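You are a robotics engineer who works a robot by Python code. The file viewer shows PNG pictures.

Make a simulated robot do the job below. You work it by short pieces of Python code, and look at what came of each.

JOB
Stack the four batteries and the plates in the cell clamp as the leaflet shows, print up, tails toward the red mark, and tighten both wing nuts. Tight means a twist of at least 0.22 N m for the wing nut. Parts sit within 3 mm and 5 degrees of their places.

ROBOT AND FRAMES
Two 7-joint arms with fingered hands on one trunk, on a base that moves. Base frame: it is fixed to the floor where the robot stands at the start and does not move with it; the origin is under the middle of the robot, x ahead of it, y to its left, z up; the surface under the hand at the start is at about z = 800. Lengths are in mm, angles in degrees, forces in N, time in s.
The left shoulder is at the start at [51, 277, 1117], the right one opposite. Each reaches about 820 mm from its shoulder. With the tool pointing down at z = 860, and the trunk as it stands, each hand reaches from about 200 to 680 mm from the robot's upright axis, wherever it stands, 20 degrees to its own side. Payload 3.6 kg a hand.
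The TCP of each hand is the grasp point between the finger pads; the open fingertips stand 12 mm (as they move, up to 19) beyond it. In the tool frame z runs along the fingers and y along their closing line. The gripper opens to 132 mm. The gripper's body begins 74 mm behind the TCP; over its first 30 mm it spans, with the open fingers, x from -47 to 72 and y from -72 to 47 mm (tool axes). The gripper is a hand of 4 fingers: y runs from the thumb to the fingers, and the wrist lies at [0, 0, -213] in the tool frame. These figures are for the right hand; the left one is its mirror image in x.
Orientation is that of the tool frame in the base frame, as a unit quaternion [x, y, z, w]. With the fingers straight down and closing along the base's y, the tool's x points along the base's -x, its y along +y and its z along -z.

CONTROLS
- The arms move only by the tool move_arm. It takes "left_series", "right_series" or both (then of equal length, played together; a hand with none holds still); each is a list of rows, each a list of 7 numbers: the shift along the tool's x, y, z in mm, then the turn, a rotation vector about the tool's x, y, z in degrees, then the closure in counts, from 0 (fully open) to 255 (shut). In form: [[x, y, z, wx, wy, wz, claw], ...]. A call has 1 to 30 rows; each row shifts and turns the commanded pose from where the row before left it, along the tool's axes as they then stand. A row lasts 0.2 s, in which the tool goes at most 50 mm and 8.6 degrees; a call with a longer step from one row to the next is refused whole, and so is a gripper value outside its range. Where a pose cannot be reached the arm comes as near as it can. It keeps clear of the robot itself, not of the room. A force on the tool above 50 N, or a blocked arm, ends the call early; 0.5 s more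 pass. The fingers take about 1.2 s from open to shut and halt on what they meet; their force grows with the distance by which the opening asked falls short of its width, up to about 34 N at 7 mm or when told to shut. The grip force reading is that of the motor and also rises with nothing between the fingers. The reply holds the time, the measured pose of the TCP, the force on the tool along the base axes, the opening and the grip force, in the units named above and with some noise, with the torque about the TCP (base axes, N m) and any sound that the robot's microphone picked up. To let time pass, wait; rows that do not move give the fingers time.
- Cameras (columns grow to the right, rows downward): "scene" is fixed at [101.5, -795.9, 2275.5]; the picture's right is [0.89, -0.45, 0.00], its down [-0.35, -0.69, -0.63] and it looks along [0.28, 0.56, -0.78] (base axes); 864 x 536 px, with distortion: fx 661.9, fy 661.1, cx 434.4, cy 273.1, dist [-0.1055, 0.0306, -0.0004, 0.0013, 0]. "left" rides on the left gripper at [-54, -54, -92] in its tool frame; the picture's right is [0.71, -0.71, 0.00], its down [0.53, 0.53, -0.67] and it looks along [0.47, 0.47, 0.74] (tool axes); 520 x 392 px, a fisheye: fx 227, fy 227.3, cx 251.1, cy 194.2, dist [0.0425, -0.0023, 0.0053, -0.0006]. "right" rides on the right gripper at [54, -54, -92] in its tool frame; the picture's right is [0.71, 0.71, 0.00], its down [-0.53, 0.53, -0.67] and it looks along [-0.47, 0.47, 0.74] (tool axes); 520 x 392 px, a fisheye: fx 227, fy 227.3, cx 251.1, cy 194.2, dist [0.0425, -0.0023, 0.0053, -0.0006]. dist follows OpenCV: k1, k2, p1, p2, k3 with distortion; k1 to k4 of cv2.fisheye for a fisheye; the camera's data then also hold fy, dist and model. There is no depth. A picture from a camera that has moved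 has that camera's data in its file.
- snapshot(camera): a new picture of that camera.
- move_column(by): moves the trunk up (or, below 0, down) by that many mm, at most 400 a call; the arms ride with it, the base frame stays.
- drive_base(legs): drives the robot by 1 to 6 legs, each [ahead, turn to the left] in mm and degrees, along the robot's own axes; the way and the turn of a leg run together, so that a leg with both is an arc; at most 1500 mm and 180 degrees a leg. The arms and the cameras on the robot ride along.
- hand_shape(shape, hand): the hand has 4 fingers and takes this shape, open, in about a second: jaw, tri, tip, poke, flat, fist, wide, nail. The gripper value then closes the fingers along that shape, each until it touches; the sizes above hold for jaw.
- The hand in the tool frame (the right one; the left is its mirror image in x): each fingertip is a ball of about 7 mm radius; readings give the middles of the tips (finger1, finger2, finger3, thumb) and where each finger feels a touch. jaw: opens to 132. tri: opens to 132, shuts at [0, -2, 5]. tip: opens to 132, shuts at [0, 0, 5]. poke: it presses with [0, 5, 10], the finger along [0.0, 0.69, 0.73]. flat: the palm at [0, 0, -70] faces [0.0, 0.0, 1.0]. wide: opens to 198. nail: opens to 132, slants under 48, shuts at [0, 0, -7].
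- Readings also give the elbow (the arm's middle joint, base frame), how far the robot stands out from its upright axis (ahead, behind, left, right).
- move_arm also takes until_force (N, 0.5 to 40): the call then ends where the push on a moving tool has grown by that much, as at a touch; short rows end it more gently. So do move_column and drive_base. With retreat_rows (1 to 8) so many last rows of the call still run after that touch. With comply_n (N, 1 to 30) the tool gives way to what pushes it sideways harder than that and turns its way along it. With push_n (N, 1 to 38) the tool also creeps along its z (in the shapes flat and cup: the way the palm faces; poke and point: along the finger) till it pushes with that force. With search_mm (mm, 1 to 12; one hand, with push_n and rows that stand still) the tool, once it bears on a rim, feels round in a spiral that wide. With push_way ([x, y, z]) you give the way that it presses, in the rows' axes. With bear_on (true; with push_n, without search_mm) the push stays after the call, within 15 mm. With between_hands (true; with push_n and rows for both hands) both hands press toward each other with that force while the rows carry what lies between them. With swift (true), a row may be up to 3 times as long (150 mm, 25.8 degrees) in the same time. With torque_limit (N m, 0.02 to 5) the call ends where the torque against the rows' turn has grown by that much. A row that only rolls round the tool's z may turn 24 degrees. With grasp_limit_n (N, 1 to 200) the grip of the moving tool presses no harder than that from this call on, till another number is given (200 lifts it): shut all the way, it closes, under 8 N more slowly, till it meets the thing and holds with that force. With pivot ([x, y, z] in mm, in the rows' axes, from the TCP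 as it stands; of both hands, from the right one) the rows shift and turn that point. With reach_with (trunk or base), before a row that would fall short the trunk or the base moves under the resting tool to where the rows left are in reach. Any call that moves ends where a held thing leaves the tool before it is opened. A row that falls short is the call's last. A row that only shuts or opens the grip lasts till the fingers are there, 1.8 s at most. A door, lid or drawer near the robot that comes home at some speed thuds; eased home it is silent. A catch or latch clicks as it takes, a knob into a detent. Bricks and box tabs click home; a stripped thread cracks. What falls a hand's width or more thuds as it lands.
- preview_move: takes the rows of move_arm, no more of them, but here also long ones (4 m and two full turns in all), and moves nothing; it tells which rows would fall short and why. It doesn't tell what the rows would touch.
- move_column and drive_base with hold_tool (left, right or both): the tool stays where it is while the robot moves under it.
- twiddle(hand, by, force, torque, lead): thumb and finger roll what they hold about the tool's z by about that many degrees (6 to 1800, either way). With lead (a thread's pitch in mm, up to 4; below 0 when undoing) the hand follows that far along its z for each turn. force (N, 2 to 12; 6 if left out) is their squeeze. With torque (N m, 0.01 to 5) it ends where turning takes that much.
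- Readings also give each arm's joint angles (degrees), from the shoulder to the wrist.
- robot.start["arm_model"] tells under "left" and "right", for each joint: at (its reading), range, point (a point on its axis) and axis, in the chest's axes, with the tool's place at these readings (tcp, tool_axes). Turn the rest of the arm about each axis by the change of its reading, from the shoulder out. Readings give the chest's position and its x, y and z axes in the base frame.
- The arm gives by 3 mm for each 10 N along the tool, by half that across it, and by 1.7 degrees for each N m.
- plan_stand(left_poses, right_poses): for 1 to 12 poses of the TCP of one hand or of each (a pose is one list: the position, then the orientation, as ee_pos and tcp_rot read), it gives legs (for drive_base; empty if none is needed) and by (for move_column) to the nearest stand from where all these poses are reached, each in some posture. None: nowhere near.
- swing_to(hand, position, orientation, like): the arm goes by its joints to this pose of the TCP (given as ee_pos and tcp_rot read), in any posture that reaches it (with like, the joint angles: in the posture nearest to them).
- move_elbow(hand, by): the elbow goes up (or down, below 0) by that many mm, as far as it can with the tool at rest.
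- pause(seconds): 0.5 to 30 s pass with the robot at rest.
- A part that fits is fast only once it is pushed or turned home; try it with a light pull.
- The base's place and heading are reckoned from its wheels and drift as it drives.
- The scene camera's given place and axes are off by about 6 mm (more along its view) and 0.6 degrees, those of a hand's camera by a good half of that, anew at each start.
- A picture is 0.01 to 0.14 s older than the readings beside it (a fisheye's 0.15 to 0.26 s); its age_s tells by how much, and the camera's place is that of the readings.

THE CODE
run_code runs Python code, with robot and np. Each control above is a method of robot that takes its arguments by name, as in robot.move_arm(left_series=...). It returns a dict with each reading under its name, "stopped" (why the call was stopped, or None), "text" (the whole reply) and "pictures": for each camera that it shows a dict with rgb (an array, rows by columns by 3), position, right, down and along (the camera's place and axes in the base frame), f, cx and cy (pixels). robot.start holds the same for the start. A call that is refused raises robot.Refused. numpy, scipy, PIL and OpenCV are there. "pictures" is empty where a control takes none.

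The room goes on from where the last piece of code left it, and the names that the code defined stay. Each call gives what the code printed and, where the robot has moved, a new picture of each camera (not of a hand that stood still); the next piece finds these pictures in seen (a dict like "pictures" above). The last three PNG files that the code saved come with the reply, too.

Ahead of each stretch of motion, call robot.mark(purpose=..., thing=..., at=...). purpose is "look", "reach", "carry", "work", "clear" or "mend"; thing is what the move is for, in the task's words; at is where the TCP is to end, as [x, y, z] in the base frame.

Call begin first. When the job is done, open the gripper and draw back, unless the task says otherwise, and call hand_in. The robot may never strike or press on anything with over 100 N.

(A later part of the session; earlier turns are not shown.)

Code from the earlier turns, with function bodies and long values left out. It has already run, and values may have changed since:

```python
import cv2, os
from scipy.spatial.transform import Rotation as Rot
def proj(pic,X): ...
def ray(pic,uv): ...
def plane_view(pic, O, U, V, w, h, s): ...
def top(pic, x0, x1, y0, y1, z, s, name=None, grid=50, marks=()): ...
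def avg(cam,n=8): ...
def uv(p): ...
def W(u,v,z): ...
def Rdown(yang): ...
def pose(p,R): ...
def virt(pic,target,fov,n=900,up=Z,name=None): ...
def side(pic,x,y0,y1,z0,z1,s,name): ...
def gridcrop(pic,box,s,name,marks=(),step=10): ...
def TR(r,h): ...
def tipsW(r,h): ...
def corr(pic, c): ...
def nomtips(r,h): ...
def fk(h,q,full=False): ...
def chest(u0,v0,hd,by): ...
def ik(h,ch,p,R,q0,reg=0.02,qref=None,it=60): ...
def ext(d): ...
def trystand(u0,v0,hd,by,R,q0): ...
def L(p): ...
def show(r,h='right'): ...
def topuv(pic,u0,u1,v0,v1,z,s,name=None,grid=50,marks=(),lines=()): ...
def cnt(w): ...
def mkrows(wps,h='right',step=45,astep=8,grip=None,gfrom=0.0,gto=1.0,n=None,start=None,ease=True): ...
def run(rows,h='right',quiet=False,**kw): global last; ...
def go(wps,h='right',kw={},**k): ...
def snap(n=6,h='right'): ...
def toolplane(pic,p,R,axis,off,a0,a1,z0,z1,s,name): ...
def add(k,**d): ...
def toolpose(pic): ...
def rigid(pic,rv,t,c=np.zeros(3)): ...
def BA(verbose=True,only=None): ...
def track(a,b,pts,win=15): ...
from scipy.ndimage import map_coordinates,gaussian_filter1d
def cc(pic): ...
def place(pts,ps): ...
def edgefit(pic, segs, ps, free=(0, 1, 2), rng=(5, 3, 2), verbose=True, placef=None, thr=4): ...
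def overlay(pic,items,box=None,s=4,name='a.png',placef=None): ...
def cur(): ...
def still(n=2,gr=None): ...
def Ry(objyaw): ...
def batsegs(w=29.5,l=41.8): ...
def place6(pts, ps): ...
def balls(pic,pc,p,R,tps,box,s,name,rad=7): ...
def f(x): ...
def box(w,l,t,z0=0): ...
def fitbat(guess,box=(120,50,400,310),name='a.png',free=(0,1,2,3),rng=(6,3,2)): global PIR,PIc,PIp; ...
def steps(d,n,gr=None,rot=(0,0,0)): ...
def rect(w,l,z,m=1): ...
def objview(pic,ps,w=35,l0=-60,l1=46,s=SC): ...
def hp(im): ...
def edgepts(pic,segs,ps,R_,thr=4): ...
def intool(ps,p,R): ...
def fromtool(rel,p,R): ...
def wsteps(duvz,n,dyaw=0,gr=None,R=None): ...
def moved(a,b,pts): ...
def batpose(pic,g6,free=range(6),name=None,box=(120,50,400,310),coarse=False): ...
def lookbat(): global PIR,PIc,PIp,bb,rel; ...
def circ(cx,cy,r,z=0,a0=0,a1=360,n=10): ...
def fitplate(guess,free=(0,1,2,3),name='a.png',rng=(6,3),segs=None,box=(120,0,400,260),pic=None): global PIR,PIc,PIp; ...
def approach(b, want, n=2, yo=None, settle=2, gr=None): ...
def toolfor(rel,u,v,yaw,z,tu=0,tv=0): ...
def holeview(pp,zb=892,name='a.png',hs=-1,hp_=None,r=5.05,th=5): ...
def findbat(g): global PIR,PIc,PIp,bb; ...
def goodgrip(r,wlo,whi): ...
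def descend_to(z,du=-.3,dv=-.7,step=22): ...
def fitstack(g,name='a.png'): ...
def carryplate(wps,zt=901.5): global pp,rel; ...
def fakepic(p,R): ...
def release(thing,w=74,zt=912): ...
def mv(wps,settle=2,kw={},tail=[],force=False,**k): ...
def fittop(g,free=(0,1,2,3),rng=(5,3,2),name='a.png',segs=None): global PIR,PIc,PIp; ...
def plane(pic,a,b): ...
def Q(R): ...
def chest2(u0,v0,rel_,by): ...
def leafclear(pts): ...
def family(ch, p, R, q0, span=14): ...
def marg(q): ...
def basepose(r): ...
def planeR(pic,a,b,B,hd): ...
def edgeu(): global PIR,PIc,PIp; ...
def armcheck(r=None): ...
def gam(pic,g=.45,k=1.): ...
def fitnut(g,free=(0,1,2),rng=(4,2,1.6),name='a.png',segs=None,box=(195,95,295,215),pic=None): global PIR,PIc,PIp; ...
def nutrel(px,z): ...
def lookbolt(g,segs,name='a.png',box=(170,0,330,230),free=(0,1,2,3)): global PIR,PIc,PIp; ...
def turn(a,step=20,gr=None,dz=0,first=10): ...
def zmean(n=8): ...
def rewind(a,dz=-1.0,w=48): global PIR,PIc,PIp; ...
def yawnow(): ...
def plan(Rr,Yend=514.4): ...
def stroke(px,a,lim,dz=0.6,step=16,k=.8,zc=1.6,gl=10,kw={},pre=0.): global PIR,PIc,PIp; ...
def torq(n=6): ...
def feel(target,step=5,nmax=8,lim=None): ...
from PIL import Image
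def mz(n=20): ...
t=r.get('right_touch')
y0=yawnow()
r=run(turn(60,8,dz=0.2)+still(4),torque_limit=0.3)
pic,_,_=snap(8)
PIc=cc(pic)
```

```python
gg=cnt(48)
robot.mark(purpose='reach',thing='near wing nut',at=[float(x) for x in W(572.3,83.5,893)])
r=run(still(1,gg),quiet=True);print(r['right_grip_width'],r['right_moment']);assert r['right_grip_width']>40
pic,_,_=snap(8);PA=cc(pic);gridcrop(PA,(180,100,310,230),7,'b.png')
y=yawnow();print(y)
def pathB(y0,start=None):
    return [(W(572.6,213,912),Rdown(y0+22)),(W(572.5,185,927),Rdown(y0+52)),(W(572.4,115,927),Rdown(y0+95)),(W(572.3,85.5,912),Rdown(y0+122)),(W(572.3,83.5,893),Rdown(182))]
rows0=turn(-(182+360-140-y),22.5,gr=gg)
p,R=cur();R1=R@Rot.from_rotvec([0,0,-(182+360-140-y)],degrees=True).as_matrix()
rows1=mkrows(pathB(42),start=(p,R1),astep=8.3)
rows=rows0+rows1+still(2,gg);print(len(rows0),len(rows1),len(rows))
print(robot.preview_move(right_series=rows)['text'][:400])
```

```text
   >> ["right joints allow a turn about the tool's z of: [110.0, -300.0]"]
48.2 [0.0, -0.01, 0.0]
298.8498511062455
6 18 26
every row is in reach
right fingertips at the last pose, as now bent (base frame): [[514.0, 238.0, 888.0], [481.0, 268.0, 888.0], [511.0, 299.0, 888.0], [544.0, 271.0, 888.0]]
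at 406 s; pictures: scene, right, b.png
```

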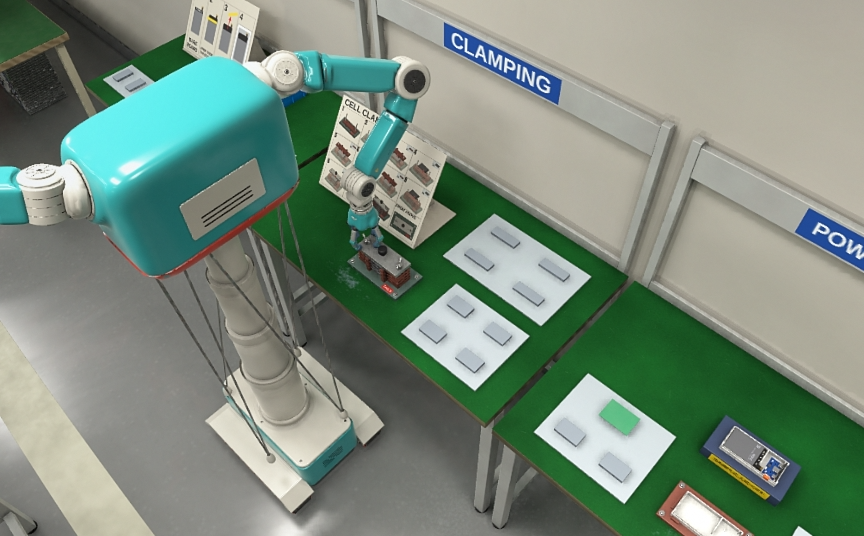

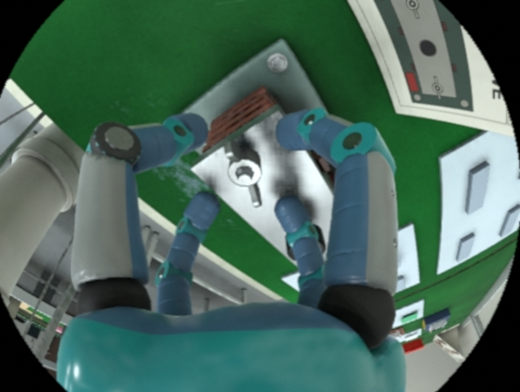

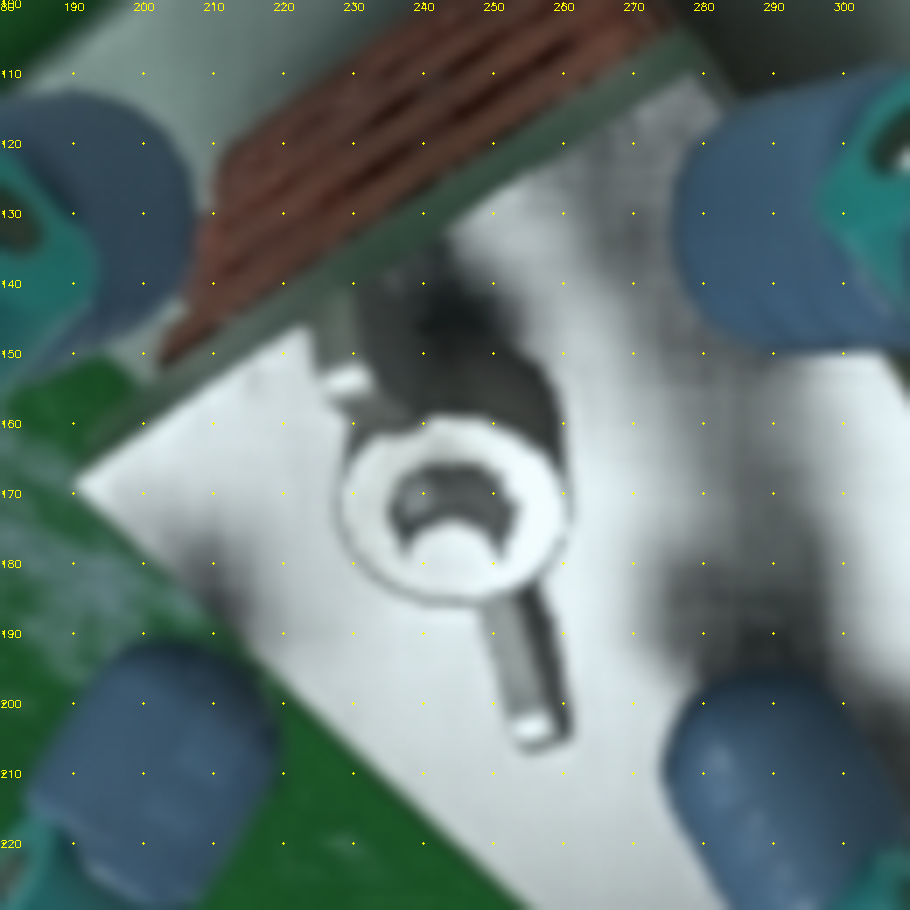

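```python
r=run(rows,until_force=None) if False else run(rows)
armcheck()
pic,_,_=snap(8);PIc=cc(pic);PIp,PIR=toolpose(pic);print(uv(PIp).round(2),yawnow())
gridcrop(PIc,(180,100,310,230),7,'a.png')
```

```text
t 411.6 stop: None | uvz [573.1  85.1 894.6] yaw 182.11 zax [-0.004 -0.002 -1.   ] F [-0.5 -0.8 -0.6] M [ 0.02 -0.03  0.  ] w 47.6 gf 0.0
   q [-17.4, 59.5, -122.9, 106.3, 131.3, 67.0, -121.2] elbow [ 752.  270. 1236.] tips [[30.7, -0.1, 5.0], [0.4, 30.3, 5.4], [-29.8, -0.4, 4.8], [0.5, -30.2, 5.0]] {}
   >> ["right joints allow a turn about the tool's z of: [330.0, -60.0]"]
q [ -17.4   59.5 -122.9  106.3  131.3   67.  -121.2] elbow [ 752.  269. 1238.] leaflet clearance 165 chest z 1399.4
[573.41  82.12 893.32] 182.0880822808265
at 412 s; pictures: scene, right, a.png
```

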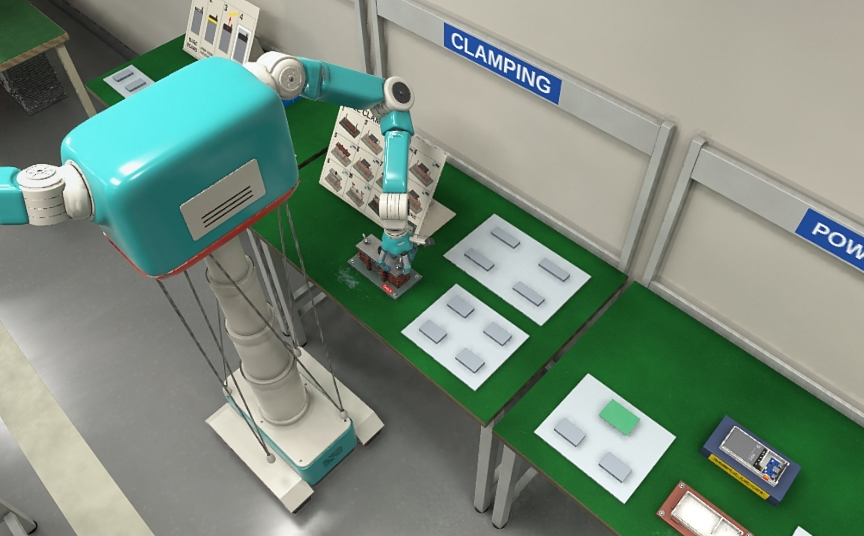

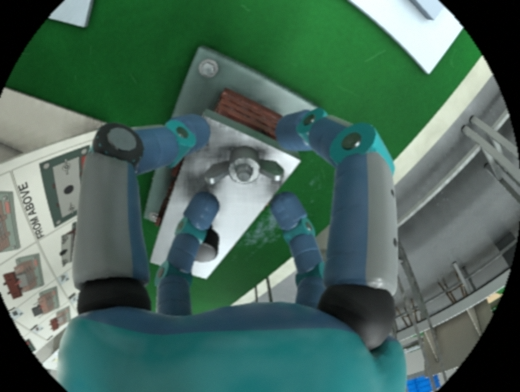

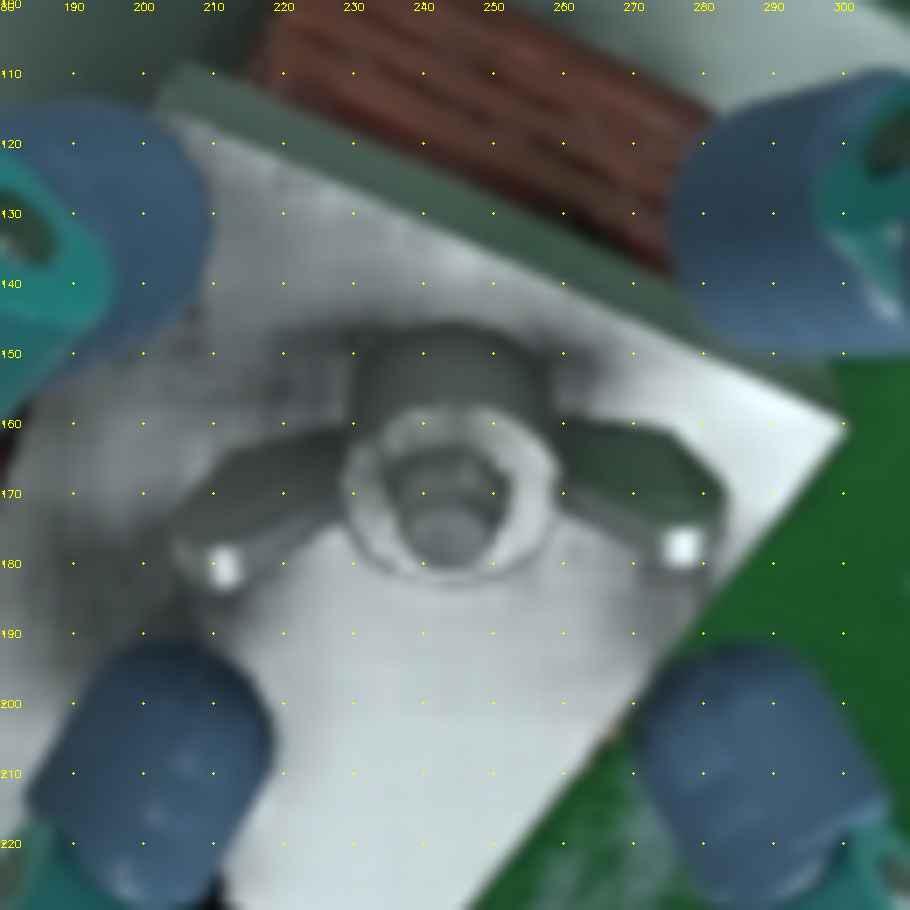

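```python
print('A gripped tip', [nutrel((243,183),z).round(1) for z in (-6,-5,-4)])
d=nutrel((243.7,176.3),0.4);print(d.round(2))
ref=nutrel((243,183),-5.2);dd=np.clip((d-ref)[:2],-2,2)*.8;print(dd)
r=run(steps([dd[0],dd[1],5.0],2)+still(1,gg),quiet=True)
print(uv(np.array(r['right_ee_pos'])).round(1),r['right_force'])
robot.mark(purpose='work',thing='near wing nut',at=[float(x) for x in r['right_ee_pos']])
r=run(still(1,255)+still(1,255),grasp_limit_n=24)
t=r.get('right_touch');assert t and sum(x is not None for x in t)>=3 and r['right_grip_width']<17
y0=yawnow()
r=run(turn(110,10,dz=0.4)+still(4),torque_limit=0.36)
print('turned',(y0-yawnow())%360);armcheck()
pic,_,_=snap(8);PIc=cc(pic);PIp,PIR=toolpose(pic)
gridcrop(PIc,(180,100,310,230),7,'a.png')
```

```text
A gripped tip [array([-0.2,  0.3, -6. ]), array([-0.8,  0.8, -5. ]), array([-1.4,  1.4, -4. ])]
[-0.76  1.08  0.4 ]
[-0.05937299  0.27126382]
   >> ["right joints allow a turn about the tool's z of: [330.0, -60.0]"]
[572.   83.9 888.2] [0.3, -0.5, -0.1]
t 414.8 stop: None | uvz [572.5  83.6 887.8] yaw 181.78 zax [-0.004 -0.002 -1.   ] F [-0.2 -3.  -0.7] M [ 0.    0.   -0.06] w 11.9 gf 23.5
   q [-17.3, 58.8, -122.6, 105.0, 131.7, 66.2, -120.5] elbow [ 751.  272. 1236.] tips [[10.3, -0.1, 5.7], [0.0, 12.0, 5.4], [-13.1, 0.0, 4.4], [-1.1, -10.4, 3.9]] {'right_touch': [[6.8, 0.2, 5.2], [-0.8, 9.2, 5.1], [-10.7, 0.6, 5.1], [-0.7, -8.2, 3.7]]}
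   >> ["right joints allow a turn about the tool's z of: [330.0, -60.0]"]
t 416.2 stop: stopped in row 5 (right hand): the torque grew by the amount asked; the commanded pose is now the measured one | uvz [572.7  83.7 887. ] yaw 159.22 zax [-0.006 -0.008 -1.   ] F [-0.  -0.9  0.8] M [-0.02  0.02  0.19] w 11.9 gf 23.7
   q [-21.3, 60.7, -116.5, 105.3, 130.6, 62.9, -101.1] elbow [ 754.  257. 1249.] tips [[10.3, -0.1, 5.7], [-0.9, 11.3, 3.8], [-11.5, 0.5, 2.7], [0.4, -11.0, 4.2]] {'right_touch': [[8.0, 1.0, 5.1], [0.1, 7.7, 4.9], [-8.6, -0.8, 2.9], [-0.3, -8.0, 4.7]]}
   >> ["right joints allow a turn about the tool's z of: [300.0, -90.0]", 'stopped in row 5 (right hand): the torque grew by the amount asked; the commanded pose is now the measured one']
turned 22.496850843404133
q [ -21.3   60.7 -116.5  105.3  130.6   62.9 -101.1] elbow [ 754.  258. 1247.] leaflet clearance 167 chest z 1399.4
at 416 s; pictures: scene, right, a.png
```

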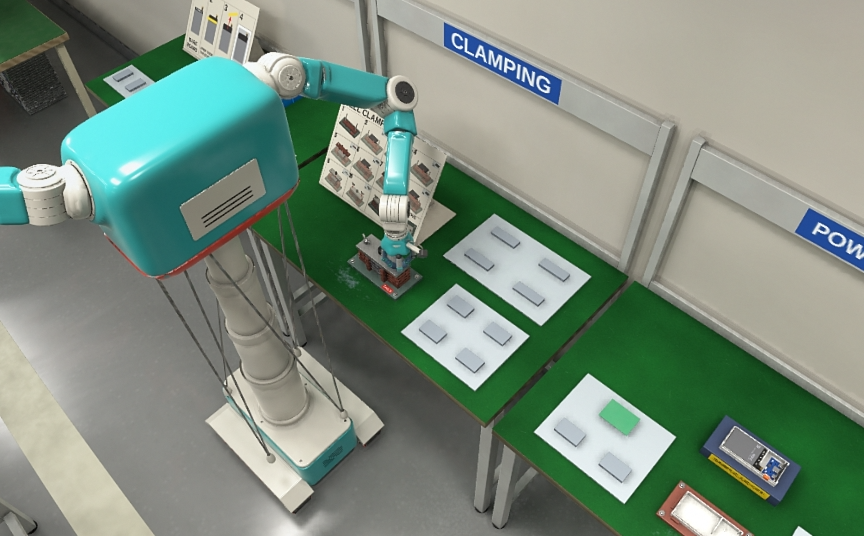

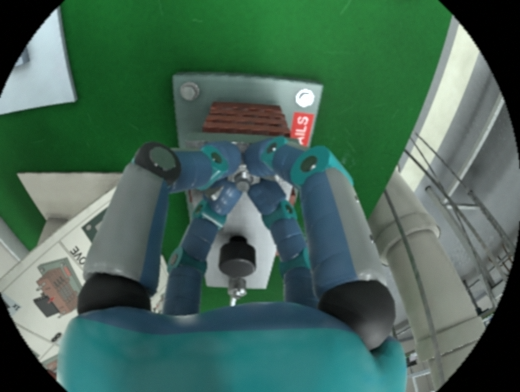

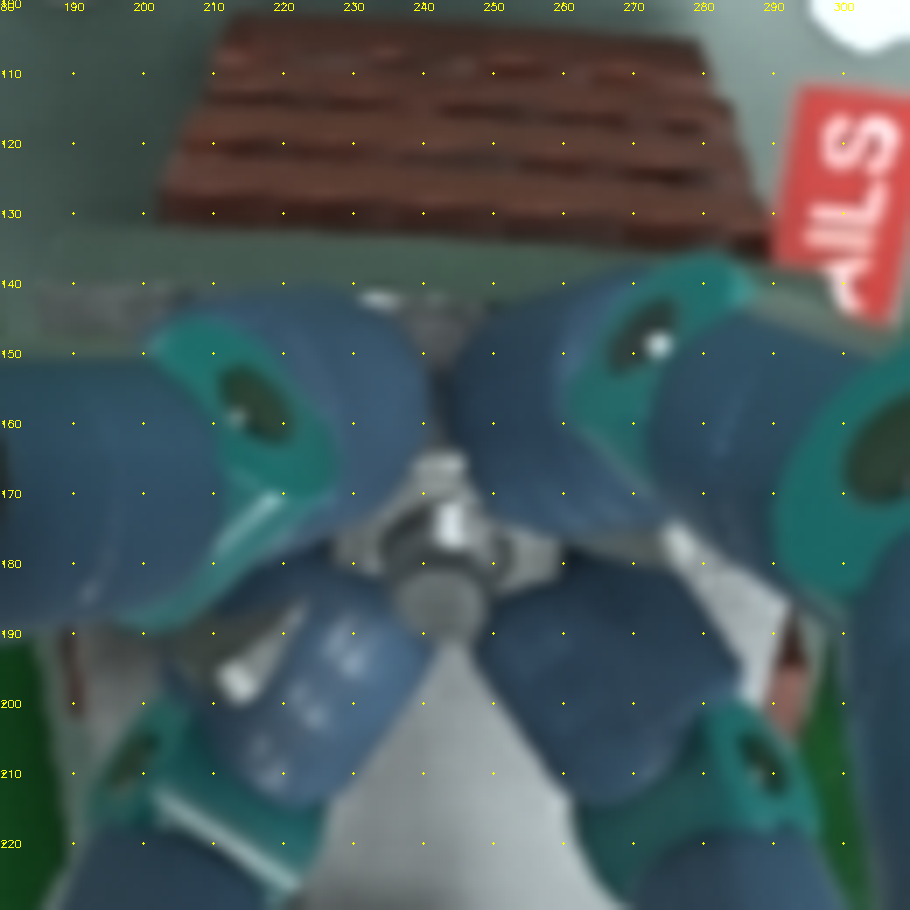

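```python
r=feel(0.36,step=4,nmax=4)
print(yawnow(), r['right_force'],r['right_moment'],uv(np.array(r['right_ee_pos'])).round(1))
pic,_,_=snap(8);PIc=cc(pic);PIp,PIR=toolpose(pic)
gridcrop(PIc,(180,100,310,230),7,'a.png')
```

```text
[(4, 0.49, 11.8, 23.7)]
155.76558087912312 [-0.7, -1.2, -4.3] [-0.03, 0.03, 0.49] [572.3  83.9 887.9]
at 417 s; pictures: scene, right, a.png
```

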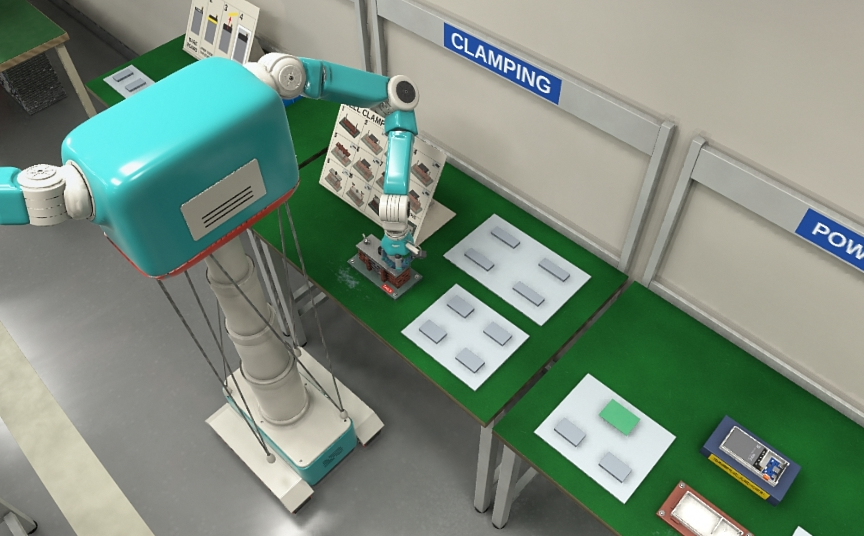

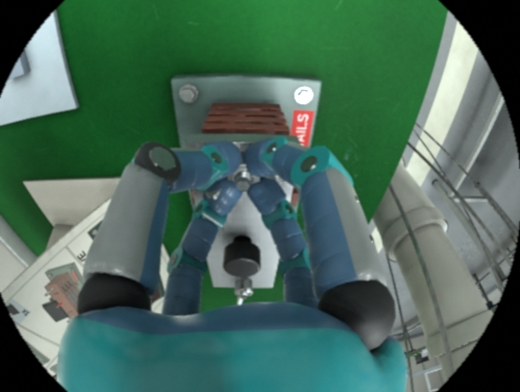

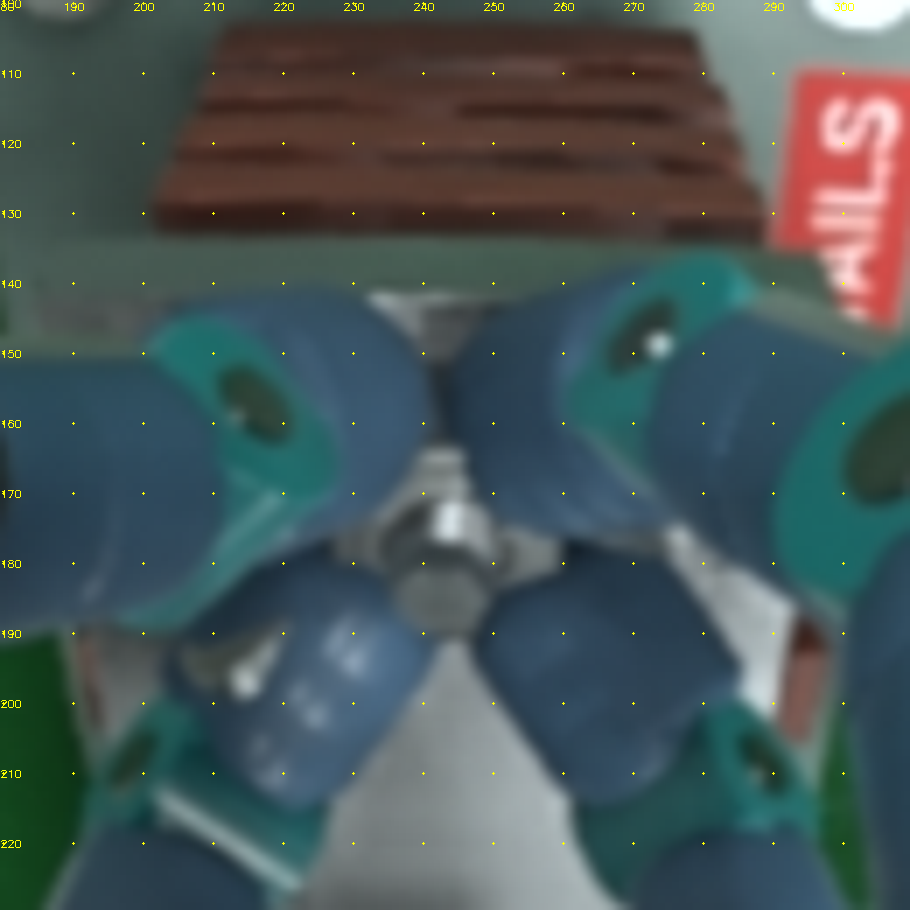

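```python
robot.mark(purpose='clear',thing='near wing nut',at=[float(x) for x in W(572.3,83.5,950)])
r=run(still(1,gg));assert r['right_grip_width']>40
pic,_,_=snap(10);PB=cc(pic);gridcrop(PB,(180,100,310,230),7,'a.png')
Image.fromarray(PB['rgb']).resize((1560,1176),Image.BICUBIC).save('b.png')
print(uv(toolpose(pic)[0]).round(2),yawnow())
```

```text
t 419.7 stop: None | uvz [572.4  84.  887.6] yaw 155.76 zax [-0.007 -0.006 -1.   ] F [ 0.1 -0.  -0.2] M [ 0.03 -0.02  0.  ] w 48.8 gf 0.1
   q [-21.9, 61.1, -115.5, 105.4, 130.4, 62.4, -98.1] elbow [ 753.  257. 1250.] tips [[30.4, 0.2, 6.0], [-0.6, 28.9, 4.8], [-30.9, 0.8, 5.0], [-0.4, -30.4, 5.5]] {'right_touch': [None, None, [-30.1, 1.0, 13.7], None]}
   >> ["right joints allow a turn about the tool's z of: [300.0, -90.0]"]
[572.59  82.1  886.8 ] 155.75842567506072
at 420 s; pictures: scene, right, a.png, b.png
```

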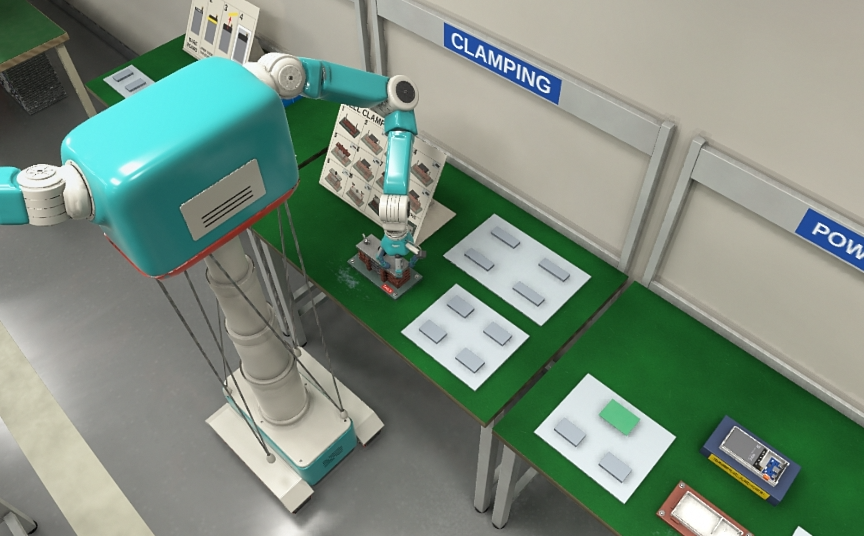

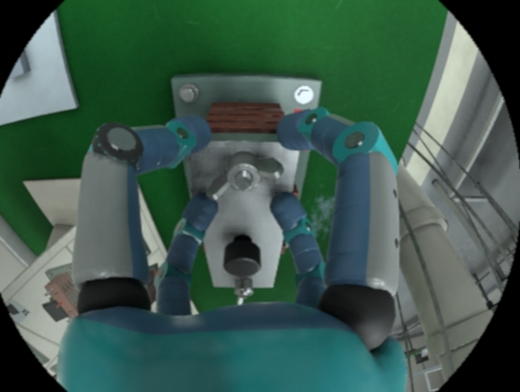

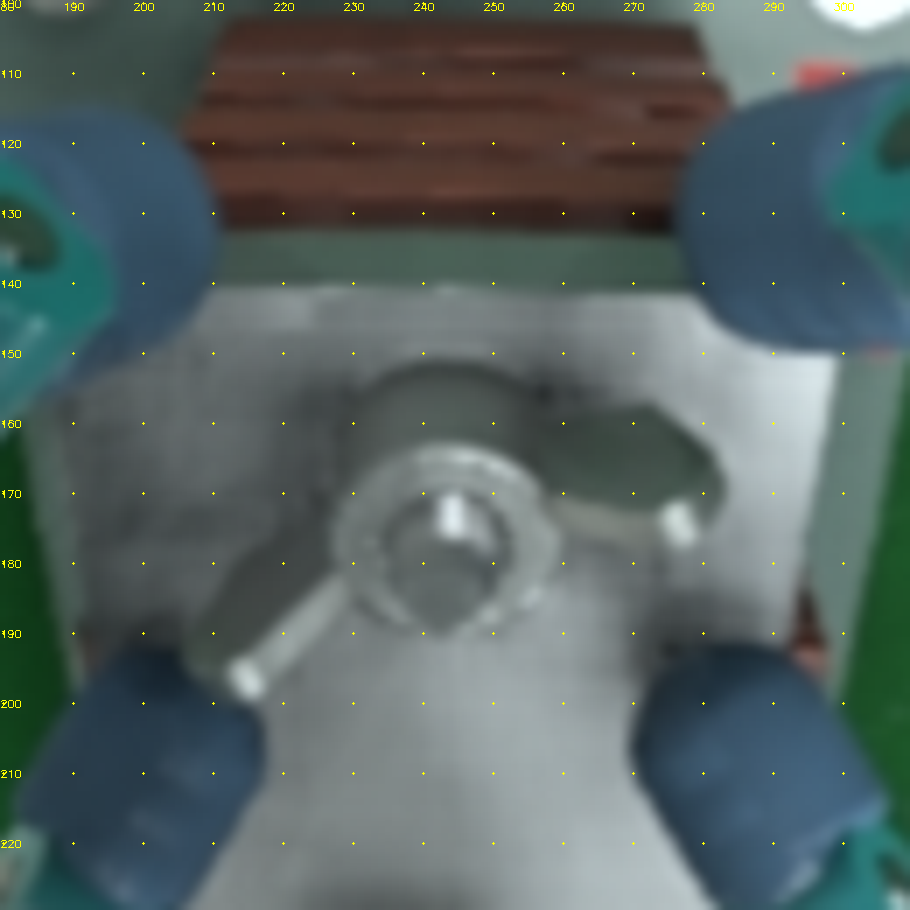

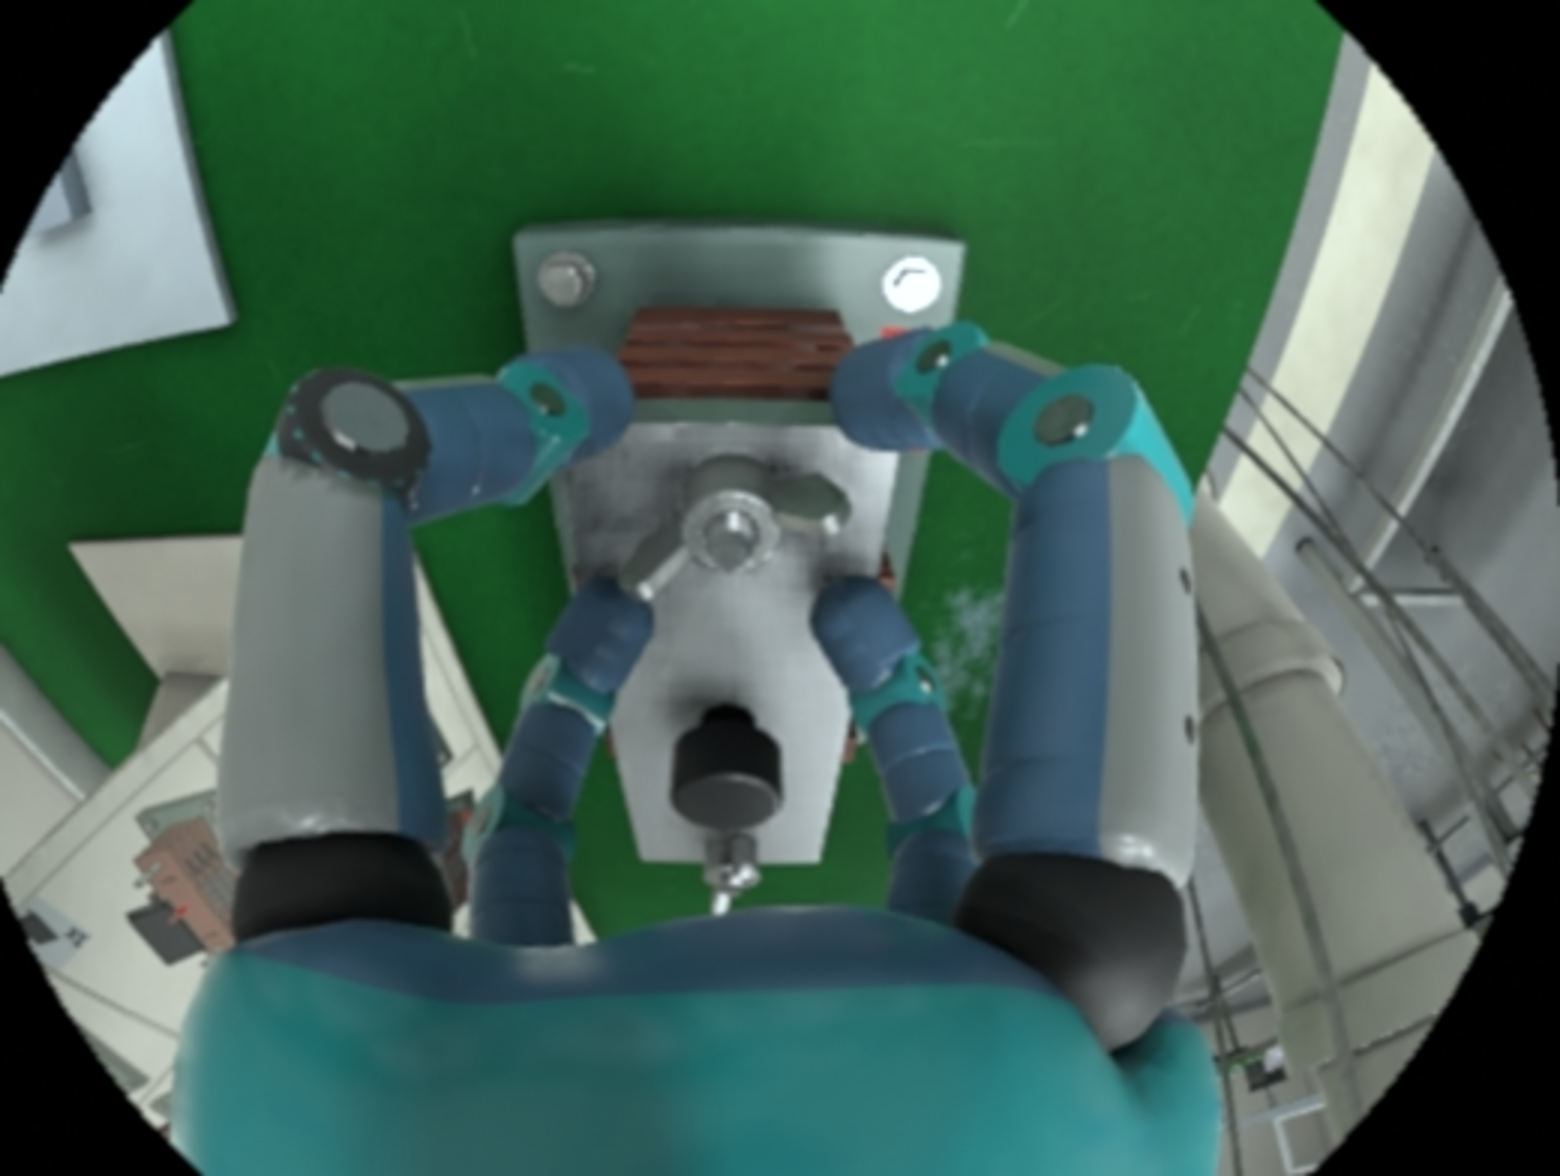

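```python
def rect(pic,z,c=(0,0),half=16,s=24):
    # top view in tool frame at plane tool z
    p,R=toolpose(pic)
    a=np.linspace(-half,half,int(2*half*s));X,Y=np.meshgrid(a,a)
    e1=np.array([1,1,0])/2**.5;e2=np.array([-1,1,0])/2**.5
    Pt=X[...,None]*e1+Y[...,None]*e2+np.array([c[0],c[1],z])
    x=proj(pic,(Pt.reshape(-1,3)@R.T+p)).reshape(len(a),len(a),2)
    im=np.stack([map_coordinates(pic['rgb'][...,k].astype(float),[x[...,1],x[...,0]],order=3) for k in range(3)],-1)
    return im
ims=[]
for pic in (PA,PB):
    im=rect(pic,-1.0);g=im.mean(-1);lo,hi=np.percentile(g[130:640,130:640],[1,99]);im=np.clip((im-lo)/(hi-lo)*255,0,255).astype(np.uint8).copy()
    for k in range(-15,16,1):
        y=int((k+16)*24);cv2.line(im,(0,y),(8 if k%5 else 20,y),(255,255,0),1)
        cv2.line(im,(380,y),(388,y),(255,0,0),1)
    ims.append(im)
Image.fromarray(np.hstack(ims)).save('a.png')
def wingang(pic,pts,z):
    p,R=toolpose(pic);c=np.asarray(pic['position']);v=ray(pic,np.array(pts,float));X=c+v*((z-c[2])/v[:,2])[:,None];d=X[1]-X[0];return round(np.degrees(np.arctan2(d[1],d[0]))%180,1),np.linalg.norm(d).round(1)
print(wingang(PB,[(214.7,197),(276.5,174.5)],895))
PIc=PB;PIp,PIR=toolpose(PB)
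for pts,z,y in (([(211.5,181),(277,178)],-1.5,182.09),([(214.7,197),(276.5,174.5)],-7.5,155.76)):
    a,b=[nutrel(q,z) for q in pts];d=Rdown(y)@(b-a);print(np.degrees(np.arctan2(d[1],d[0]))%180,np.linalg.norm(d))
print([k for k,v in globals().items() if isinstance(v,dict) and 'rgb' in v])
```

```text
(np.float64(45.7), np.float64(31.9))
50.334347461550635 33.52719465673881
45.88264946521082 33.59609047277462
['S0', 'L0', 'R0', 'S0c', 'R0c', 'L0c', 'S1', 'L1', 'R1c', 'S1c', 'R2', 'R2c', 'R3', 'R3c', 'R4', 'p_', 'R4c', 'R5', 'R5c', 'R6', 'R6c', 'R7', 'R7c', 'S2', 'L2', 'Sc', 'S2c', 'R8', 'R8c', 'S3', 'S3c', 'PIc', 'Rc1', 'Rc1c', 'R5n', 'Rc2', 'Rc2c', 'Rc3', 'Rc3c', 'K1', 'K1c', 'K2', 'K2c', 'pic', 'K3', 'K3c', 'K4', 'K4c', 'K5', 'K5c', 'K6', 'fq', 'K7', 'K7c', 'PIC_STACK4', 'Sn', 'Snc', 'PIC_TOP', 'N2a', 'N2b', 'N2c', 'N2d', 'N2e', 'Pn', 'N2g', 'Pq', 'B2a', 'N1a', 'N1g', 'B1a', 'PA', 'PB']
at 420 s; pictures: a.png
```

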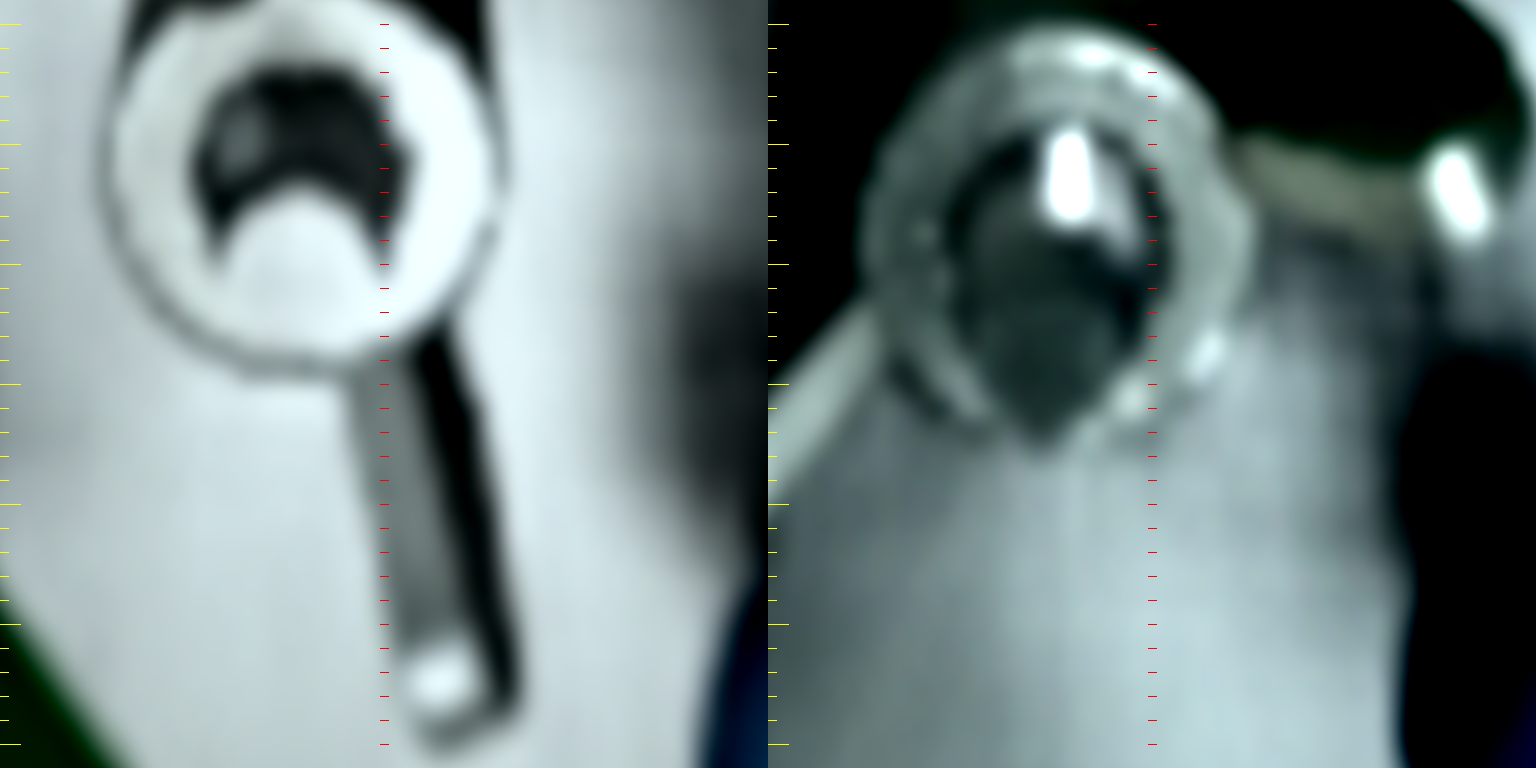

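```python
PIc=PA;PIp,PIR=toolpose(PA)
a,b=[nutrel(q,-6.5) for q in [(229,154),(255.5,203.5)]];d=PIR@(b-a);wa=np.degrees(np.arctan2(d[1],d[0]))%180;print(wa,np.linalg.norm(d))
ya=(wa-45)%90+90;print(ya)
robot.mark(purpose='reach',thing='far wing nut',at=[float(x) for x in W(572.5,215.3,893)])
y=yawnow()
f=lambda t:Rdown(y+(ya-y)*t)
r=mv([(W(572.4,84,912),f(.1)),(W(572.4,112,928),f(.35)),(W(572.5,187,928),f(.7)),(W(572.5,213,912),f(.9)),(W(572.5,214,892),f(1))],step=22)
armcheck()
pic,_,_=snap(8);PIc=cc(pic);PIp,PIR=toolpose(pic);print(uv(PIp).round(2),yawnow())
gridcrop(PIc,(180,100,310,230),7,'a.png')
```

```text
95.67082669875401 32.702875922574236
140.670826698754
t 423.0 stop: None | uvz [574.8 214.8 894.6] yaw 139.8 zax [ 0.004  0.    -1.   ] F [-0.4 -0.3 -0.2] M [0.03 0.01 0.02] w 48.8 gf 0.0
   q [-10.1, 71.0, -108.5, 124.0, 148.0, 59.4, -98.1] elbow [ 784.  317. 1278.] tips [[30.4, 0.2, 6.0], [-0.6, 28.9, 4.8], [-30.9, 0.8, 5.0], [-0.4, -30.4, 5.5]] {}
   >> ["right joints allow a turn about the tool's z of: [320.0, -100.0]"]
   cam-derived [573.7 214.1 895.3] 139.82
q [ -10.1   71.  -108.5  124.   148.    59.4  -98.1] elbow [ 785.  317. 1279.] leaflet clearance 172 chest z 1399.9
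[573.71 214.14 895.26] 139.81719023359284
at 423 s; pictures: scene, right, a.png
```

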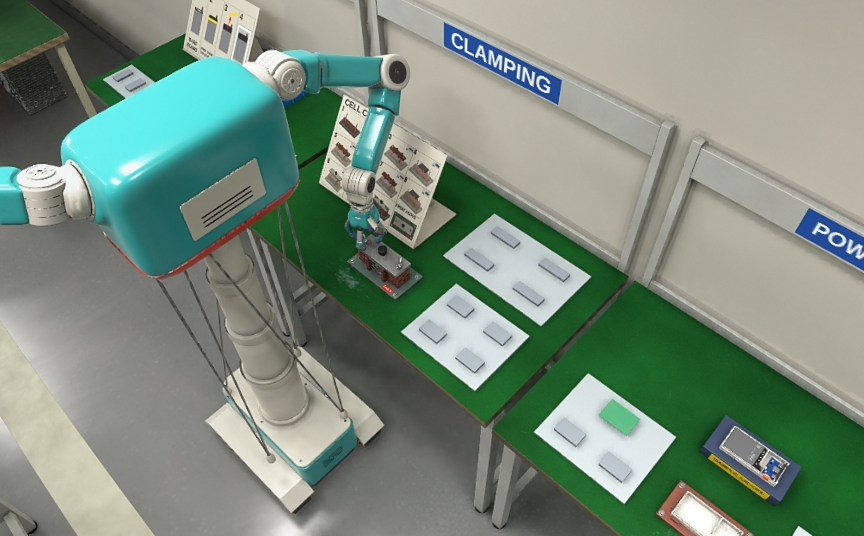

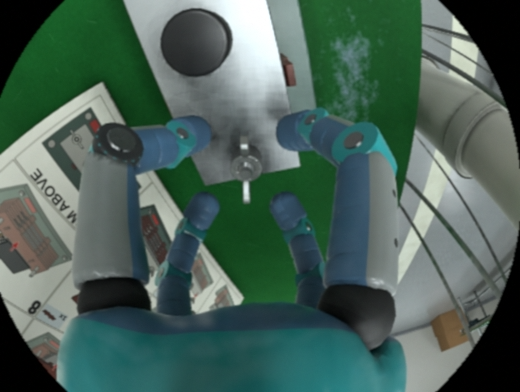

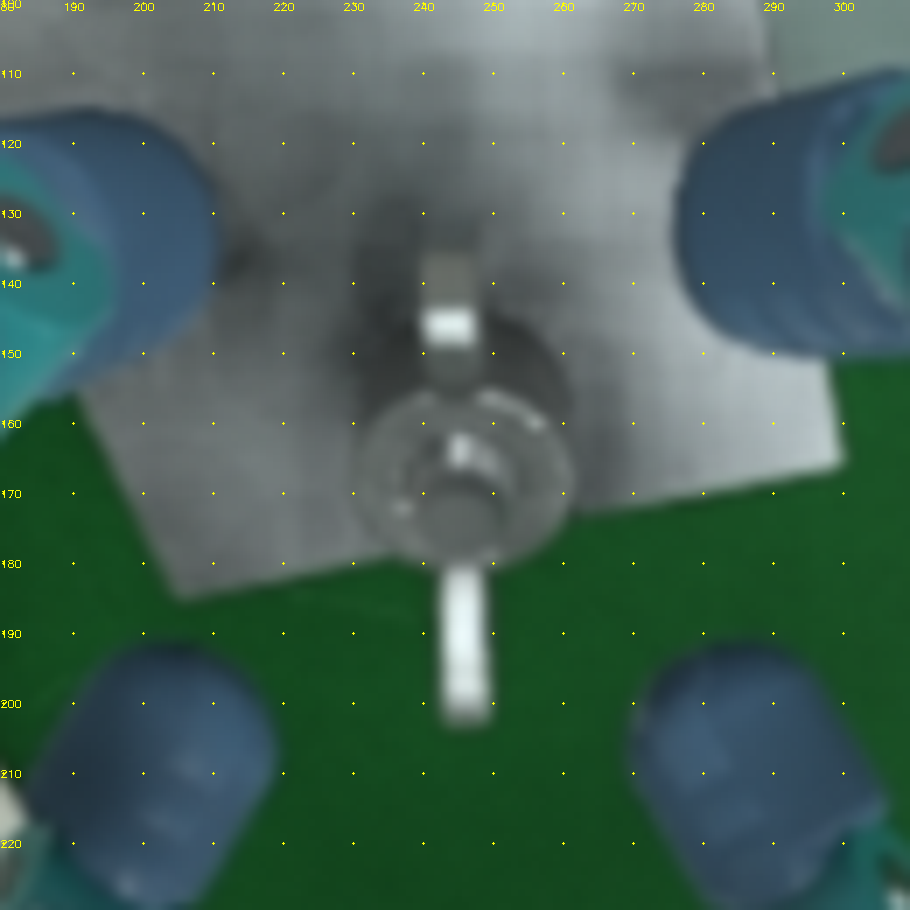

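```python
d=nutrel((245.2,174.8),1.2);print(d.round(2))
dd=np.clip((d-ref)[:2],-2,2)*.8;print(dd)
r=run(steps([dd[0],dd[1],4.6],2)+still(1,gg),quiet=True)
print(uv(np.array(r['right_ee_pos'])).round(1),r['right_force'])
robot.mark(purpose='work',thing='far wing nut',at=[float(x) for x in r['right_ee_pos']])
r=run(still(1,255)+still(1,255),grasp_limit_n=24)
t=r.get('right_touch');assert t and sum(x is not None for x in t)>=3 and r['right_grip_width']<17
y0=yawnow()
r=run([[0,0,0,0,0,a,255.] for a in (4,6,5,3,2.5,2.5,2.5,2.5,2.5,2.5,2)]+still(4),torque_limit=0.46)
print('turned',(y0-yawnow())%360)
pic,_,_=snap(8);PIc=cc(pic);PIp,PIR=toolpose(pic)
gridcrop(PIc,(180,100,310,230),7,'a.png')
```

```text
[-0.02  1.36  1.2 ]
[0.53705513 0.50069208]
   >> ["right joints allow a turn about the tool's z of: [320.0, -100.0]"]
[573.9 214.7 890.5] [0.0, 0.3, 0.8]
t 426.4 stop: None | uvz [575.5 214.1 889.5] yaw 139.8 zax [ 0.006  0.001 -1.   ] F [ 2.1 -1.3 -0.2] M [0.   0.03 0.05] w 13.0 gf 23.9
   q [-9.8, 70.4, -108.3, 122.9, 148.5, 58.9, -97.9] elbow [ 783.  319. 1274.] tips [[14.4, -0.6, 5.8], [-0.1, 13.2, 4.9], [-9.4, -0.3, 4.2], [-1.2, -9.1, 3.7]] {'right_touch': [[11.7, 1.5, 5.4], [0.6, 9.6, 4.4], [-6.0, 1.3, 4.2], [1.0, -6.5, 3.2]]}
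   >> ["right joints allow a turn about the tool's z of: [320.0, -100.0]"]
t 431.1 stop: None | uvz [572.7 214.9 889.1] yaw 105.17 zax [-0.004  0.003 -1.   ] F [-2.  -2.3 -0.9] M [-0.03 -0.01  0.36] w 13.9 gf 24.0
   q [-17.4, 71.5, -98.8, 123.0, 149.2, 55.6, -68.6] elbow [ 783.  297. 1285.] tips [[12.1, 0.0, 3.7], [0.2, 11.8, 3.3], [-11.0, -0.6, 5.1], [0.2, -10.5, 3.5]] {'right_touch': [[7.8, -0.2, 3.8], [-1.7, 10.8, 4.7], [-6.9, -0.4, 5.2], [0.3, -6.9, 3.5]]}
   >> ["right joints allow a turn about the tool's z of: [280.0, -130.0]"]
turned 34.64183212977794
at 431 s; pictures: scene, right, a.png
```

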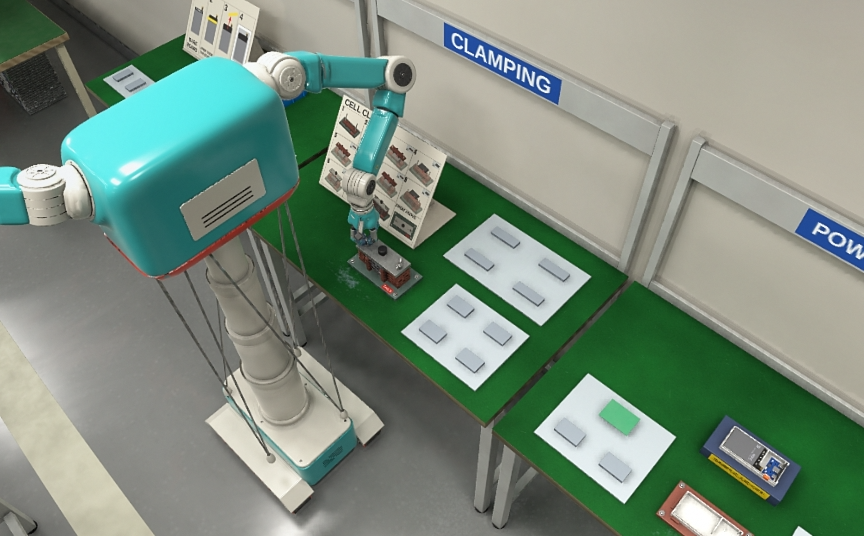

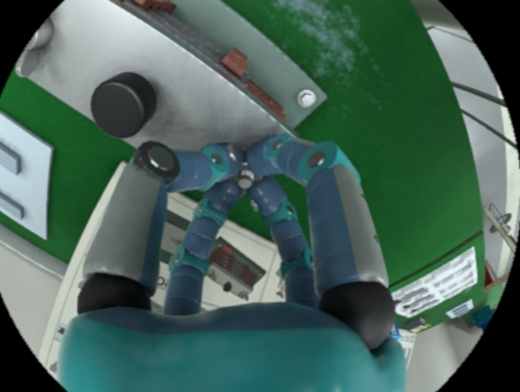

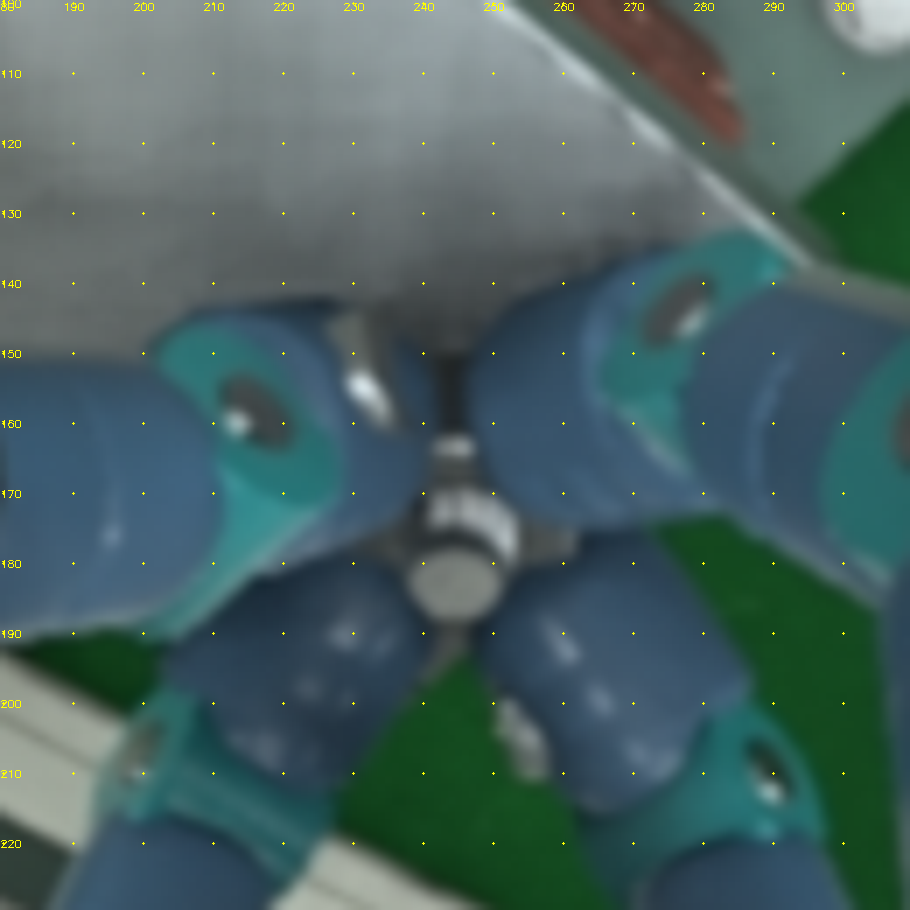

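```python
y0=yawnow()
r=run([[0,0,0.008,0,0,2.5,255.]]*26+still(4),torque_limit=0.13)
print('turned',(y0-yawnow())%360)
pic,_,_=snap(8);PIc=cc(pic);PIp,PIR=toolpose(pic)
gridcrop(PIc,(180,100,310,230),7,'a.png')
```

```text
t 434.1 stop: stopped in row 12 (right hand): the torque grew by the amount asked; the commanded pose is now the measured one | uvz [572.4 215.2 888.6] yaw 79.09 zax [-0.002 -0.004 -1.   ] F [-0.2 -1.2  0.3] M [-0.09  0.    0.37] w 13.9 gf 23.8
   q [-22.9, 71.7, -91.7, 123.0, 150.9, 53.8, -47.0] elbow [ 782.  277. 1293.] tips [[12.1, 0.0, 3.7], [-0.1, 11.2, 3.7], [-11.0, -0.6, 5.1], [-0.1, -10.8, 3.5]] {'right_touch': [[8.2, -0.3, 4.2], [-2.4, 10.2, 4.6], [-7.7, -0.4, 4.8], [1.3, -8.1, 4.2]]}
   >> ["right joints allow a turn about the tool's z of: [250.0, -160.0]", 'stopped in row 12 (right hand): the torque grew by the amount asked; the commanded pose is now the measured one']
turned 26.120947834979603
at 434 s; pictures: scene, right, a.png
```

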